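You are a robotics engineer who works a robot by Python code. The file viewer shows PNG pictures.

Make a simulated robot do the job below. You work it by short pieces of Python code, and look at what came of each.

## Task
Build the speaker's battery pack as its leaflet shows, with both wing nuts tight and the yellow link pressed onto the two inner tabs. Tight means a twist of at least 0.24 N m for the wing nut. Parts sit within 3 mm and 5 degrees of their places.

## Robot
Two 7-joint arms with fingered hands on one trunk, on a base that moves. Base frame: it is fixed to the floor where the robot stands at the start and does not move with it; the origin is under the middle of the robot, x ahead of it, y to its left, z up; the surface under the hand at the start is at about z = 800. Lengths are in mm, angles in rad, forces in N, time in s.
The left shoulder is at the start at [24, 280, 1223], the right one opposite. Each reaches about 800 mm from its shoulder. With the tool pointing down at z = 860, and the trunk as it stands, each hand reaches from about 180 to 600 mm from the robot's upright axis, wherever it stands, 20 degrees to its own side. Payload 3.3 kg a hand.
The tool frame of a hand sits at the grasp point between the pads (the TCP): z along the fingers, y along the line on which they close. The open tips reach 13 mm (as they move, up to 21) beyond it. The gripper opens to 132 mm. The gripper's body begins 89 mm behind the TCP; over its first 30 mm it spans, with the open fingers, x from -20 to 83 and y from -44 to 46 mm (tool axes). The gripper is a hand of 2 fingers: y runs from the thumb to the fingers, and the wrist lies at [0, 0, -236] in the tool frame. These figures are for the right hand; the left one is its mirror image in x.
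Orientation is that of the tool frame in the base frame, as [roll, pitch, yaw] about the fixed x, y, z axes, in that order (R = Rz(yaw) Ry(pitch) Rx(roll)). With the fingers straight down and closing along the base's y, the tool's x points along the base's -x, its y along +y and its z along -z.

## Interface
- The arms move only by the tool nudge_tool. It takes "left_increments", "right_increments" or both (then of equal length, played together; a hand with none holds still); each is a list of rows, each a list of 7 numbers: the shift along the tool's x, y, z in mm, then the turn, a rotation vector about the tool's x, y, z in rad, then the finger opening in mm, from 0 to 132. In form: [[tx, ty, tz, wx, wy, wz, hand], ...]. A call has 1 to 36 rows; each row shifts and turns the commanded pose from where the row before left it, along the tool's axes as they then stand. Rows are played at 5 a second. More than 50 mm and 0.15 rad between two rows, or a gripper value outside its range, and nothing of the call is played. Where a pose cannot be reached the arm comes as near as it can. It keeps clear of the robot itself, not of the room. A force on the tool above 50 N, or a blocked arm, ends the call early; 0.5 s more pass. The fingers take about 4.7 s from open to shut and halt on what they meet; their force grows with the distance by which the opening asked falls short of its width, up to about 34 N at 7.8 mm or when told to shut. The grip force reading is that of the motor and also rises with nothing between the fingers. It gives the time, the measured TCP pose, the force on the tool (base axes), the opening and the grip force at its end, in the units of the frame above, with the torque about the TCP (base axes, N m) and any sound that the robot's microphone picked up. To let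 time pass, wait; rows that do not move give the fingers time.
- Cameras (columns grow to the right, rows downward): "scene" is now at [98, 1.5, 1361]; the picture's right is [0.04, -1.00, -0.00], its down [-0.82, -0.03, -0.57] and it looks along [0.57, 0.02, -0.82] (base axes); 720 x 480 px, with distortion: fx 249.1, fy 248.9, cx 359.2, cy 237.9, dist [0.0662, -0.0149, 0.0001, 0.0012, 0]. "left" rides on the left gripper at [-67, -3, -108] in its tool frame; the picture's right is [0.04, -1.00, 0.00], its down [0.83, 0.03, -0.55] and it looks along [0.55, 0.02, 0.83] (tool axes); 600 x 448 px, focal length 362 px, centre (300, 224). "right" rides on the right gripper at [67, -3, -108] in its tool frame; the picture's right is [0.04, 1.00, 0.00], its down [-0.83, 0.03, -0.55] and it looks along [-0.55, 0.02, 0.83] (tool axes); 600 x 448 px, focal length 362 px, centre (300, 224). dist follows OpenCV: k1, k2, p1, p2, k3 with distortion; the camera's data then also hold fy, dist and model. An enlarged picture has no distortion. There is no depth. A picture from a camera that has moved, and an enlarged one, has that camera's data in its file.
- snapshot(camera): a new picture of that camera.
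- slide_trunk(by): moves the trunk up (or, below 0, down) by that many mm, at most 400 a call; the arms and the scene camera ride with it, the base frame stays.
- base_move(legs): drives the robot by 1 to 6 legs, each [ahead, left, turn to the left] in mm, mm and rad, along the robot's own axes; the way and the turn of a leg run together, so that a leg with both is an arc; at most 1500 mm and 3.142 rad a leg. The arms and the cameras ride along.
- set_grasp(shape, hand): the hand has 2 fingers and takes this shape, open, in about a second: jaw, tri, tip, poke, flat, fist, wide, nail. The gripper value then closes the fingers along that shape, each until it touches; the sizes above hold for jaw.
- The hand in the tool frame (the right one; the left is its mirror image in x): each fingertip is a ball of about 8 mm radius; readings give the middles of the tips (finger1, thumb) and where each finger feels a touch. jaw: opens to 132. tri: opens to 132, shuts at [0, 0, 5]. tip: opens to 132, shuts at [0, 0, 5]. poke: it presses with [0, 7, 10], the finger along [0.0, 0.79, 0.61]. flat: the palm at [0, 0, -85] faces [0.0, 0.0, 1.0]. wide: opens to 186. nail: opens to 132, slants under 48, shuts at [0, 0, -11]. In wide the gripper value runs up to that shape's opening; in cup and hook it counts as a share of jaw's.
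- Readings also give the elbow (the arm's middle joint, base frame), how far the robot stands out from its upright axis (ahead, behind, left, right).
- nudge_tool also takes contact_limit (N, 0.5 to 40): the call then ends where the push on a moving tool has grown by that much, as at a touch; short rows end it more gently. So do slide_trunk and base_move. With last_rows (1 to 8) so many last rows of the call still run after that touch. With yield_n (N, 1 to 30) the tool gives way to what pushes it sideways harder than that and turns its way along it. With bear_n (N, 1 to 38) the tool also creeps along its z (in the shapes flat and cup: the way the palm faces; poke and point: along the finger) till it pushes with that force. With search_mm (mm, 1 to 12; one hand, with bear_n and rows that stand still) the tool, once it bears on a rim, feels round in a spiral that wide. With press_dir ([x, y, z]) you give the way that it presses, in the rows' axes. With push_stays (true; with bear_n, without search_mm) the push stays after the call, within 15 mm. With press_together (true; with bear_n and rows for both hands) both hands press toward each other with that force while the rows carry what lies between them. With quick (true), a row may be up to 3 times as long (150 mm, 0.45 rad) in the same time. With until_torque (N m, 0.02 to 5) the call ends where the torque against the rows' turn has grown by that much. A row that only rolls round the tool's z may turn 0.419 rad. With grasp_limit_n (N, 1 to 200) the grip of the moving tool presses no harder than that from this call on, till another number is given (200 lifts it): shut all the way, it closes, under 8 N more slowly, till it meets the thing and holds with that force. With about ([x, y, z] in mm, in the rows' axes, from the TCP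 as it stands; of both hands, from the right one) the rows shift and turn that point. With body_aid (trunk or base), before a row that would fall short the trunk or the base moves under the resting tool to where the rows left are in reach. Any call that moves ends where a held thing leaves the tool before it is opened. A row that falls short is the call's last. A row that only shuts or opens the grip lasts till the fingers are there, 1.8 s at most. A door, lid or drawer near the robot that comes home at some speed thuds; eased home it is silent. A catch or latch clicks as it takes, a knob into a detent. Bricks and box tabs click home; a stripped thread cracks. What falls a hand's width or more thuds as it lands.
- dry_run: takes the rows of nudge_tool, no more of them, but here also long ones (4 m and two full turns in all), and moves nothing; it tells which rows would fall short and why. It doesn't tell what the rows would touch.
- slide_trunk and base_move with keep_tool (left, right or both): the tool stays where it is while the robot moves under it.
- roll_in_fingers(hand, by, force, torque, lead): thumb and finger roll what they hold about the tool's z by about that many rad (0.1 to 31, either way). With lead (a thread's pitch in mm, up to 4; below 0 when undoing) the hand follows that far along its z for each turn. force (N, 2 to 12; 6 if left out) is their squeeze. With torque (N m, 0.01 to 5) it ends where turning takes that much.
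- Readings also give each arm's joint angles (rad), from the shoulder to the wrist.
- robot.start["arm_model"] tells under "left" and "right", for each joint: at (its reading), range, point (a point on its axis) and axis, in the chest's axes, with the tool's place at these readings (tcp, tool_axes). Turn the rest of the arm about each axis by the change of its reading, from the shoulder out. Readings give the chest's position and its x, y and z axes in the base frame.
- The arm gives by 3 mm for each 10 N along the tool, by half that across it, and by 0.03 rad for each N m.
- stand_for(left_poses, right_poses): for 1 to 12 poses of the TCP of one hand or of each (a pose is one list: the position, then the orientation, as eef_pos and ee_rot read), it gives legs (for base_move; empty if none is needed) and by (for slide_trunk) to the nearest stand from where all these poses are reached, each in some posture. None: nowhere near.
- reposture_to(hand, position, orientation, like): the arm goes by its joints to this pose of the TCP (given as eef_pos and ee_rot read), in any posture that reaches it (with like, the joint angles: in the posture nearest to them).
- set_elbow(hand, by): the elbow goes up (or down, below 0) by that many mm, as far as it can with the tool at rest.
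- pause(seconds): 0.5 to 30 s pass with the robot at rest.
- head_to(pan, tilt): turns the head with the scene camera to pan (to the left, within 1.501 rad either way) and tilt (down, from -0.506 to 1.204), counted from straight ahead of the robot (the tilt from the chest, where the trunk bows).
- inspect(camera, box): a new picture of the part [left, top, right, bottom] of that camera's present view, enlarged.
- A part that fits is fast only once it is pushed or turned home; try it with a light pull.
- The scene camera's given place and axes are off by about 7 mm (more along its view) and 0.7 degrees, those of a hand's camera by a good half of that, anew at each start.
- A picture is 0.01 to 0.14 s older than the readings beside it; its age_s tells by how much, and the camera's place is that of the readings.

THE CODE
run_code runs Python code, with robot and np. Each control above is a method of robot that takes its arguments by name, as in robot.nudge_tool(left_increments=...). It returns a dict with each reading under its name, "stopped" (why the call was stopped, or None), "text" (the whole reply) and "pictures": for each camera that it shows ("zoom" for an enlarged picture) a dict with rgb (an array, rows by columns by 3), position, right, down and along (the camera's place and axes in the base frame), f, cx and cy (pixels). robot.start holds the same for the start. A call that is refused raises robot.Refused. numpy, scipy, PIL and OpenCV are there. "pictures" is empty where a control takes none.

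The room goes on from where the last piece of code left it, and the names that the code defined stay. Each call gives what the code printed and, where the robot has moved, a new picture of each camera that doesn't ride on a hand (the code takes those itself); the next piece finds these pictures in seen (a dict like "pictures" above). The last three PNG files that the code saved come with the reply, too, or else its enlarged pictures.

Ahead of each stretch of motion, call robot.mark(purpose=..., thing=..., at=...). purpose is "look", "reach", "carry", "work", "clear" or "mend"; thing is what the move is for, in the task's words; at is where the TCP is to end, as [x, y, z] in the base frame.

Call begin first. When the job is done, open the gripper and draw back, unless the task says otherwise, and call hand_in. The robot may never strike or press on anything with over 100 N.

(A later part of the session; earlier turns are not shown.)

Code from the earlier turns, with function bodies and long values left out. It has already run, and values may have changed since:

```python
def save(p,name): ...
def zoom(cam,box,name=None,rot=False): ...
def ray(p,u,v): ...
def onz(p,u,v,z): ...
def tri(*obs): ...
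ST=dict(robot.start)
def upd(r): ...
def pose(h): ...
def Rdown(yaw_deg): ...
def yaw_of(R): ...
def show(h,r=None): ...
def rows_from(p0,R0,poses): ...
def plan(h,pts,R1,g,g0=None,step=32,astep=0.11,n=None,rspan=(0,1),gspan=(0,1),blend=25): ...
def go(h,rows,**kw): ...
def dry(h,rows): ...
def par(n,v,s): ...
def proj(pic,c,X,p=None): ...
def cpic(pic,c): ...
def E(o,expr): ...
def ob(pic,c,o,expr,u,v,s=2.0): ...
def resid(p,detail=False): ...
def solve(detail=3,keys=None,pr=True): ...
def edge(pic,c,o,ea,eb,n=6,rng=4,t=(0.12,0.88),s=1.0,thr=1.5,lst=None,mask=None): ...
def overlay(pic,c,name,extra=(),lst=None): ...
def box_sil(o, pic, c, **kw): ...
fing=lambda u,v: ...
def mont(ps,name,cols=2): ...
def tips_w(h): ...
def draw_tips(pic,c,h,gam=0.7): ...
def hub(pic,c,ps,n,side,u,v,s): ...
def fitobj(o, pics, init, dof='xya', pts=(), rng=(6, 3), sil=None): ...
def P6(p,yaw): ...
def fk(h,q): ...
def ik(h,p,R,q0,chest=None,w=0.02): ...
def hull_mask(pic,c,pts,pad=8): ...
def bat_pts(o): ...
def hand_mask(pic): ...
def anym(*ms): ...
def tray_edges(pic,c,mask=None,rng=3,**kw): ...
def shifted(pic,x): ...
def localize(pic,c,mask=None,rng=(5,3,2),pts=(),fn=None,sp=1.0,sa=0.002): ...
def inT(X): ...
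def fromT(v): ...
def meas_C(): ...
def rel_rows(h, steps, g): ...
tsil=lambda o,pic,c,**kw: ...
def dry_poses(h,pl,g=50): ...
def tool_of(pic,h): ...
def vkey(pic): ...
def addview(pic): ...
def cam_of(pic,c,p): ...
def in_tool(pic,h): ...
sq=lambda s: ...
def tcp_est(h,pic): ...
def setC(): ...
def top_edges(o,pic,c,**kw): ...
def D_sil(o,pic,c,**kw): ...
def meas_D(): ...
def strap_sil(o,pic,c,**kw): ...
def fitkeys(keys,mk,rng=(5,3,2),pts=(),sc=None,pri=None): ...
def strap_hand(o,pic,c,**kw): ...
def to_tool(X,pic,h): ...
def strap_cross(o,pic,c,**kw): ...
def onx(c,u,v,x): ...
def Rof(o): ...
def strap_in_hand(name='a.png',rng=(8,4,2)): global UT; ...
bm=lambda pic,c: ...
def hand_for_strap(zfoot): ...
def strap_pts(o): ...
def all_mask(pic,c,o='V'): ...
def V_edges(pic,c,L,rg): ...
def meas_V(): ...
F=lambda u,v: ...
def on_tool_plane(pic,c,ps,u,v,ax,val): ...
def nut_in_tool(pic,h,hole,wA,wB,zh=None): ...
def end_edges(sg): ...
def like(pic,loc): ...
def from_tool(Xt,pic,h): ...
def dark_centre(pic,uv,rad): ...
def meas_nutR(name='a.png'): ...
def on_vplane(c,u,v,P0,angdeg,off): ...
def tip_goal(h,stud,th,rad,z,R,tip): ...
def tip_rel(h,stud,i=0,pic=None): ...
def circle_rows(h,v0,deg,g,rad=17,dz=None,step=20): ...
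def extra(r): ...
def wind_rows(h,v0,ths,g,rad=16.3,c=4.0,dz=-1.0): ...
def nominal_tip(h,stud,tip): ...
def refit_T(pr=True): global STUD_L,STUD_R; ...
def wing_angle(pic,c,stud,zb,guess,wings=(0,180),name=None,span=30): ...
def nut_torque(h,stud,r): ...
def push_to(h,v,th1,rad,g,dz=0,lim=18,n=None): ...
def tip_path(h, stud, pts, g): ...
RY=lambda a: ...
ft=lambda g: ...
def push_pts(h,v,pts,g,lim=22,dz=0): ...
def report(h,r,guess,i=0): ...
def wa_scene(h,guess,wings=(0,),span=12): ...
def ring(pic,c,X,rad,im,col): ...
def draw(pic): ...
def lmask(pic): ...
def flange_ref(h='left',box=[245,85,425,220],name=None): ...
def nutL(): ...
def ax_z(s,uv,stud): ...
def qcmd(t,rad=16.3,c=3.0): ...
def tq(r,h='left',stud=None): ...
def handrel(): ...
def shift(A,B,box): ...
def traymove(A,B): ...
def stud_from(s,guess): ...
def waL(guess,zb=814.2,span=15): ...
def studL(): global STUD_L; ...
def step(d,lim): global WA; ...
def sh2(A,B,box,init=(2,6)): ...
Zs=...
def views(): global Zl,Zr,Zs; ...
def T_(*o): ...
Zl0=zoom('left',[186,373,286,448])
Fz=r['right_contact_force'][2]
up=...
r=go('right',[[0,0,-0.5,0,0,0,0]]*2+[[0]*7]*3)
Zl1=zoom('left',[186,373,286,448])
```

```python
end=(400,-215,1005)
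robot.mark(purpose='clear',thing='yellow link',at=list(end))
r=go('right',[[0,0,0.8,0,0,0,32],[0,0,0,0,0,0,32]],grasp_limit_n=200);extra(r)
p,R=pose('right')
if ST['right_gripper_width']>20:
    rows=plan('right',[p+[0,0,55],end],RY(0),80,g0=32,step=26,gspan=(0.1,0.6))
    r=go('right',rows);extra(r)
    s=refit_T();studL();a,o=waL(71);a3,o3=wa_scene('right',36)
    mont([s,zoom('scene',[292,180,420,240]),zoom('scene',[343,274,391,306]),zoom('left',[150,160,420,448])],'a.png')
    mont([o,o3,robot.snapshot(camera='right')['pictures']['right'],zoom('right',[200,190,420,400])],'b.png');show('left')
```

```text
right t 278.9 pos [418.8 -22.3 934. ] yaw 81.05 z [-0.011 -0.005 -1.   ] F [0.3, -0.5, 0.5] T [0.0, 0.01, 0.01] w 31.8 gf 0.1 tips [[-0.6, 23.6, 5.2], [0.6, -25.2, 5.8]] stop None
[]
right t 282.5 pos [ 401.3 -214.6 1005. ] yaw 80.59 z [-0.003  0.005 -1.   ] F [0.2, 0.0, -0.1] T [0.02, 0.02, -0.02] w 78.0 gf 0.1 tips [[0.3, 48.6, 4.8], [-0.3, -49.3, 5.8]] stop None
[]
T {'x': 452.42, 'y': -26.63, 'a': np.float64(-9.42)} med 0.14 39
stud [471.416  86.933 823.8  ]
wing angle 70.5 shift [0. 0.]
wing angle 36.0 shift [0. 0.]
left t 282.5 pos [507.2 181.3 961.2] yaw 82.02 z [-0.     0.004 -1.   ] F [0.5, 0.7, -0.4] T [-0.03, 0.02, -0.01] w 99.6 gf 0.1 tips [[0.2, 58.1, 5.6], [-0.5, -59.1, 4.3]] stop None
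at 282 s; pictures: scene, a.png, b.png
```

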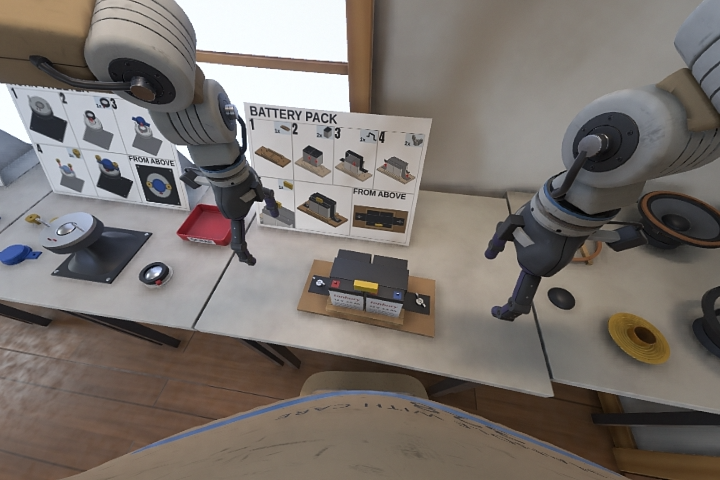

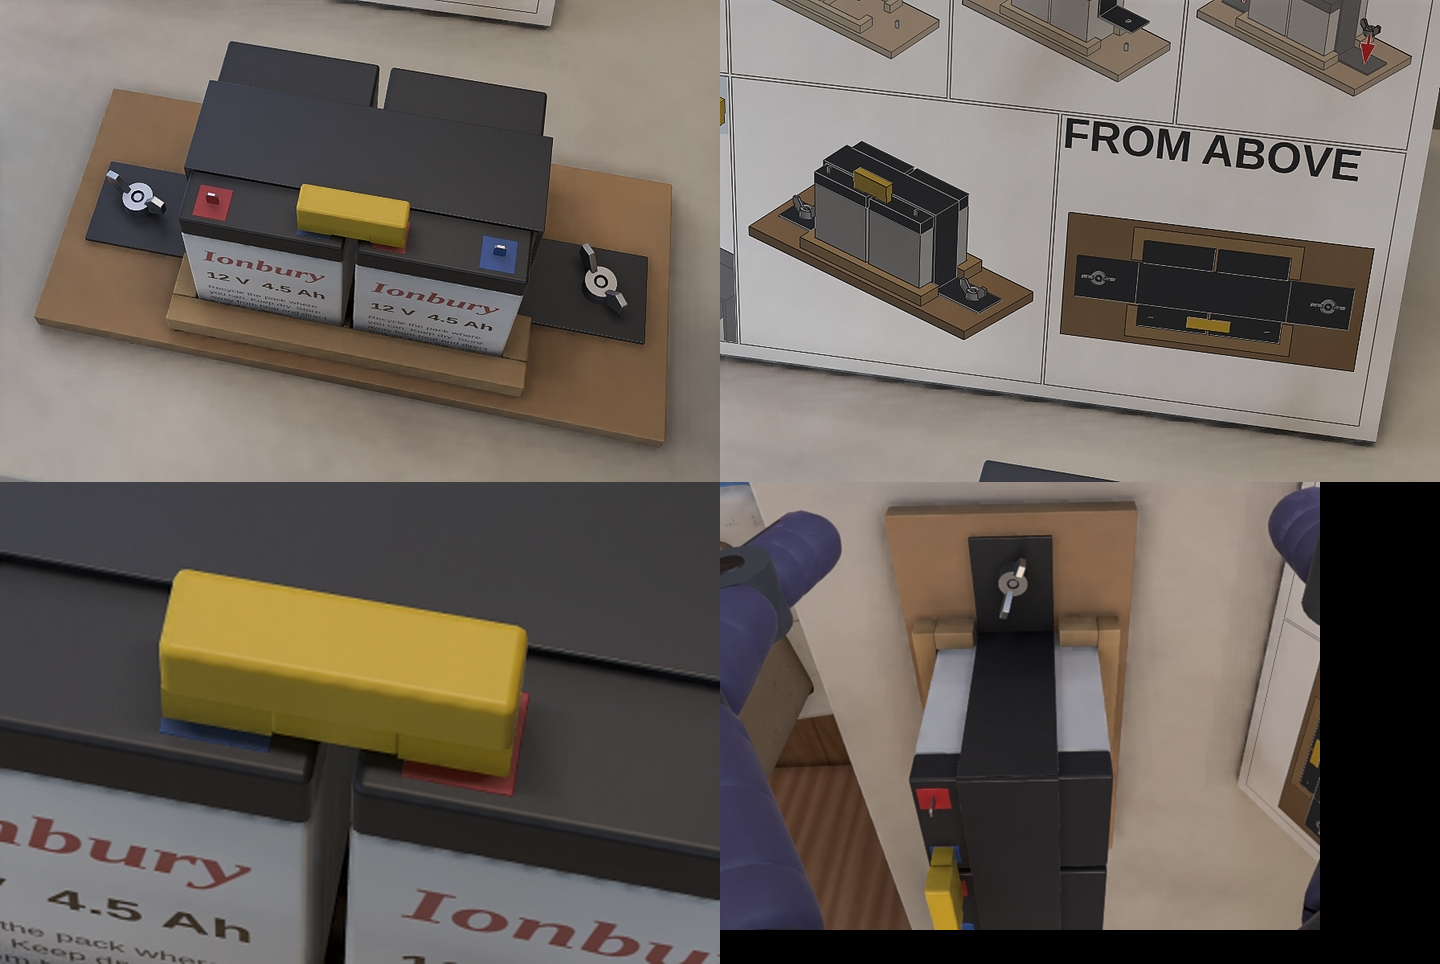

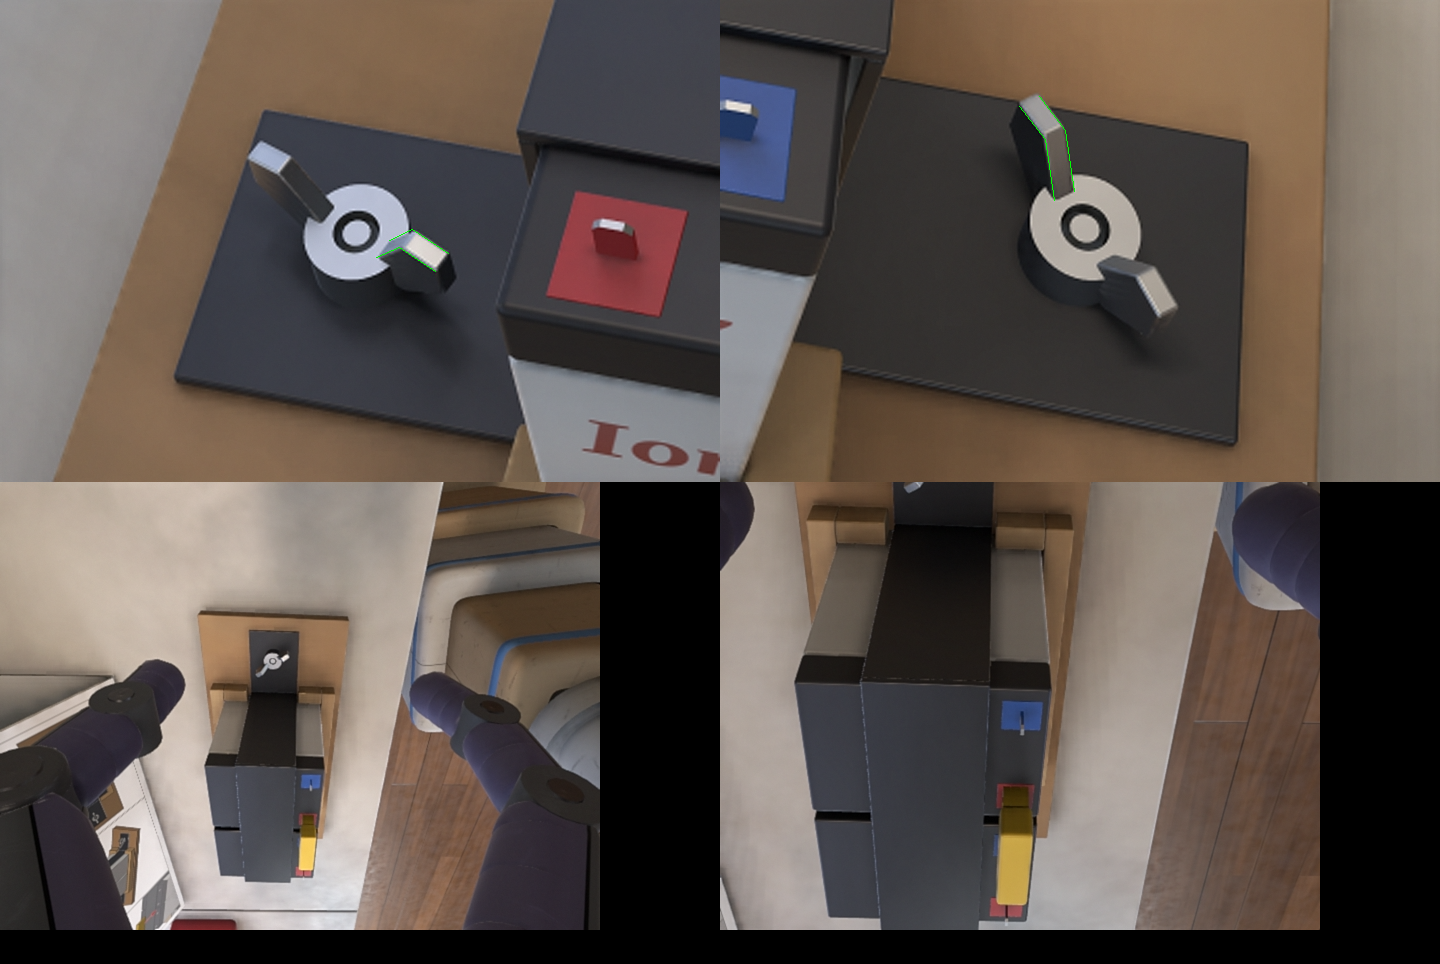

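Request:
hand_in()

```text
Handed in.
```

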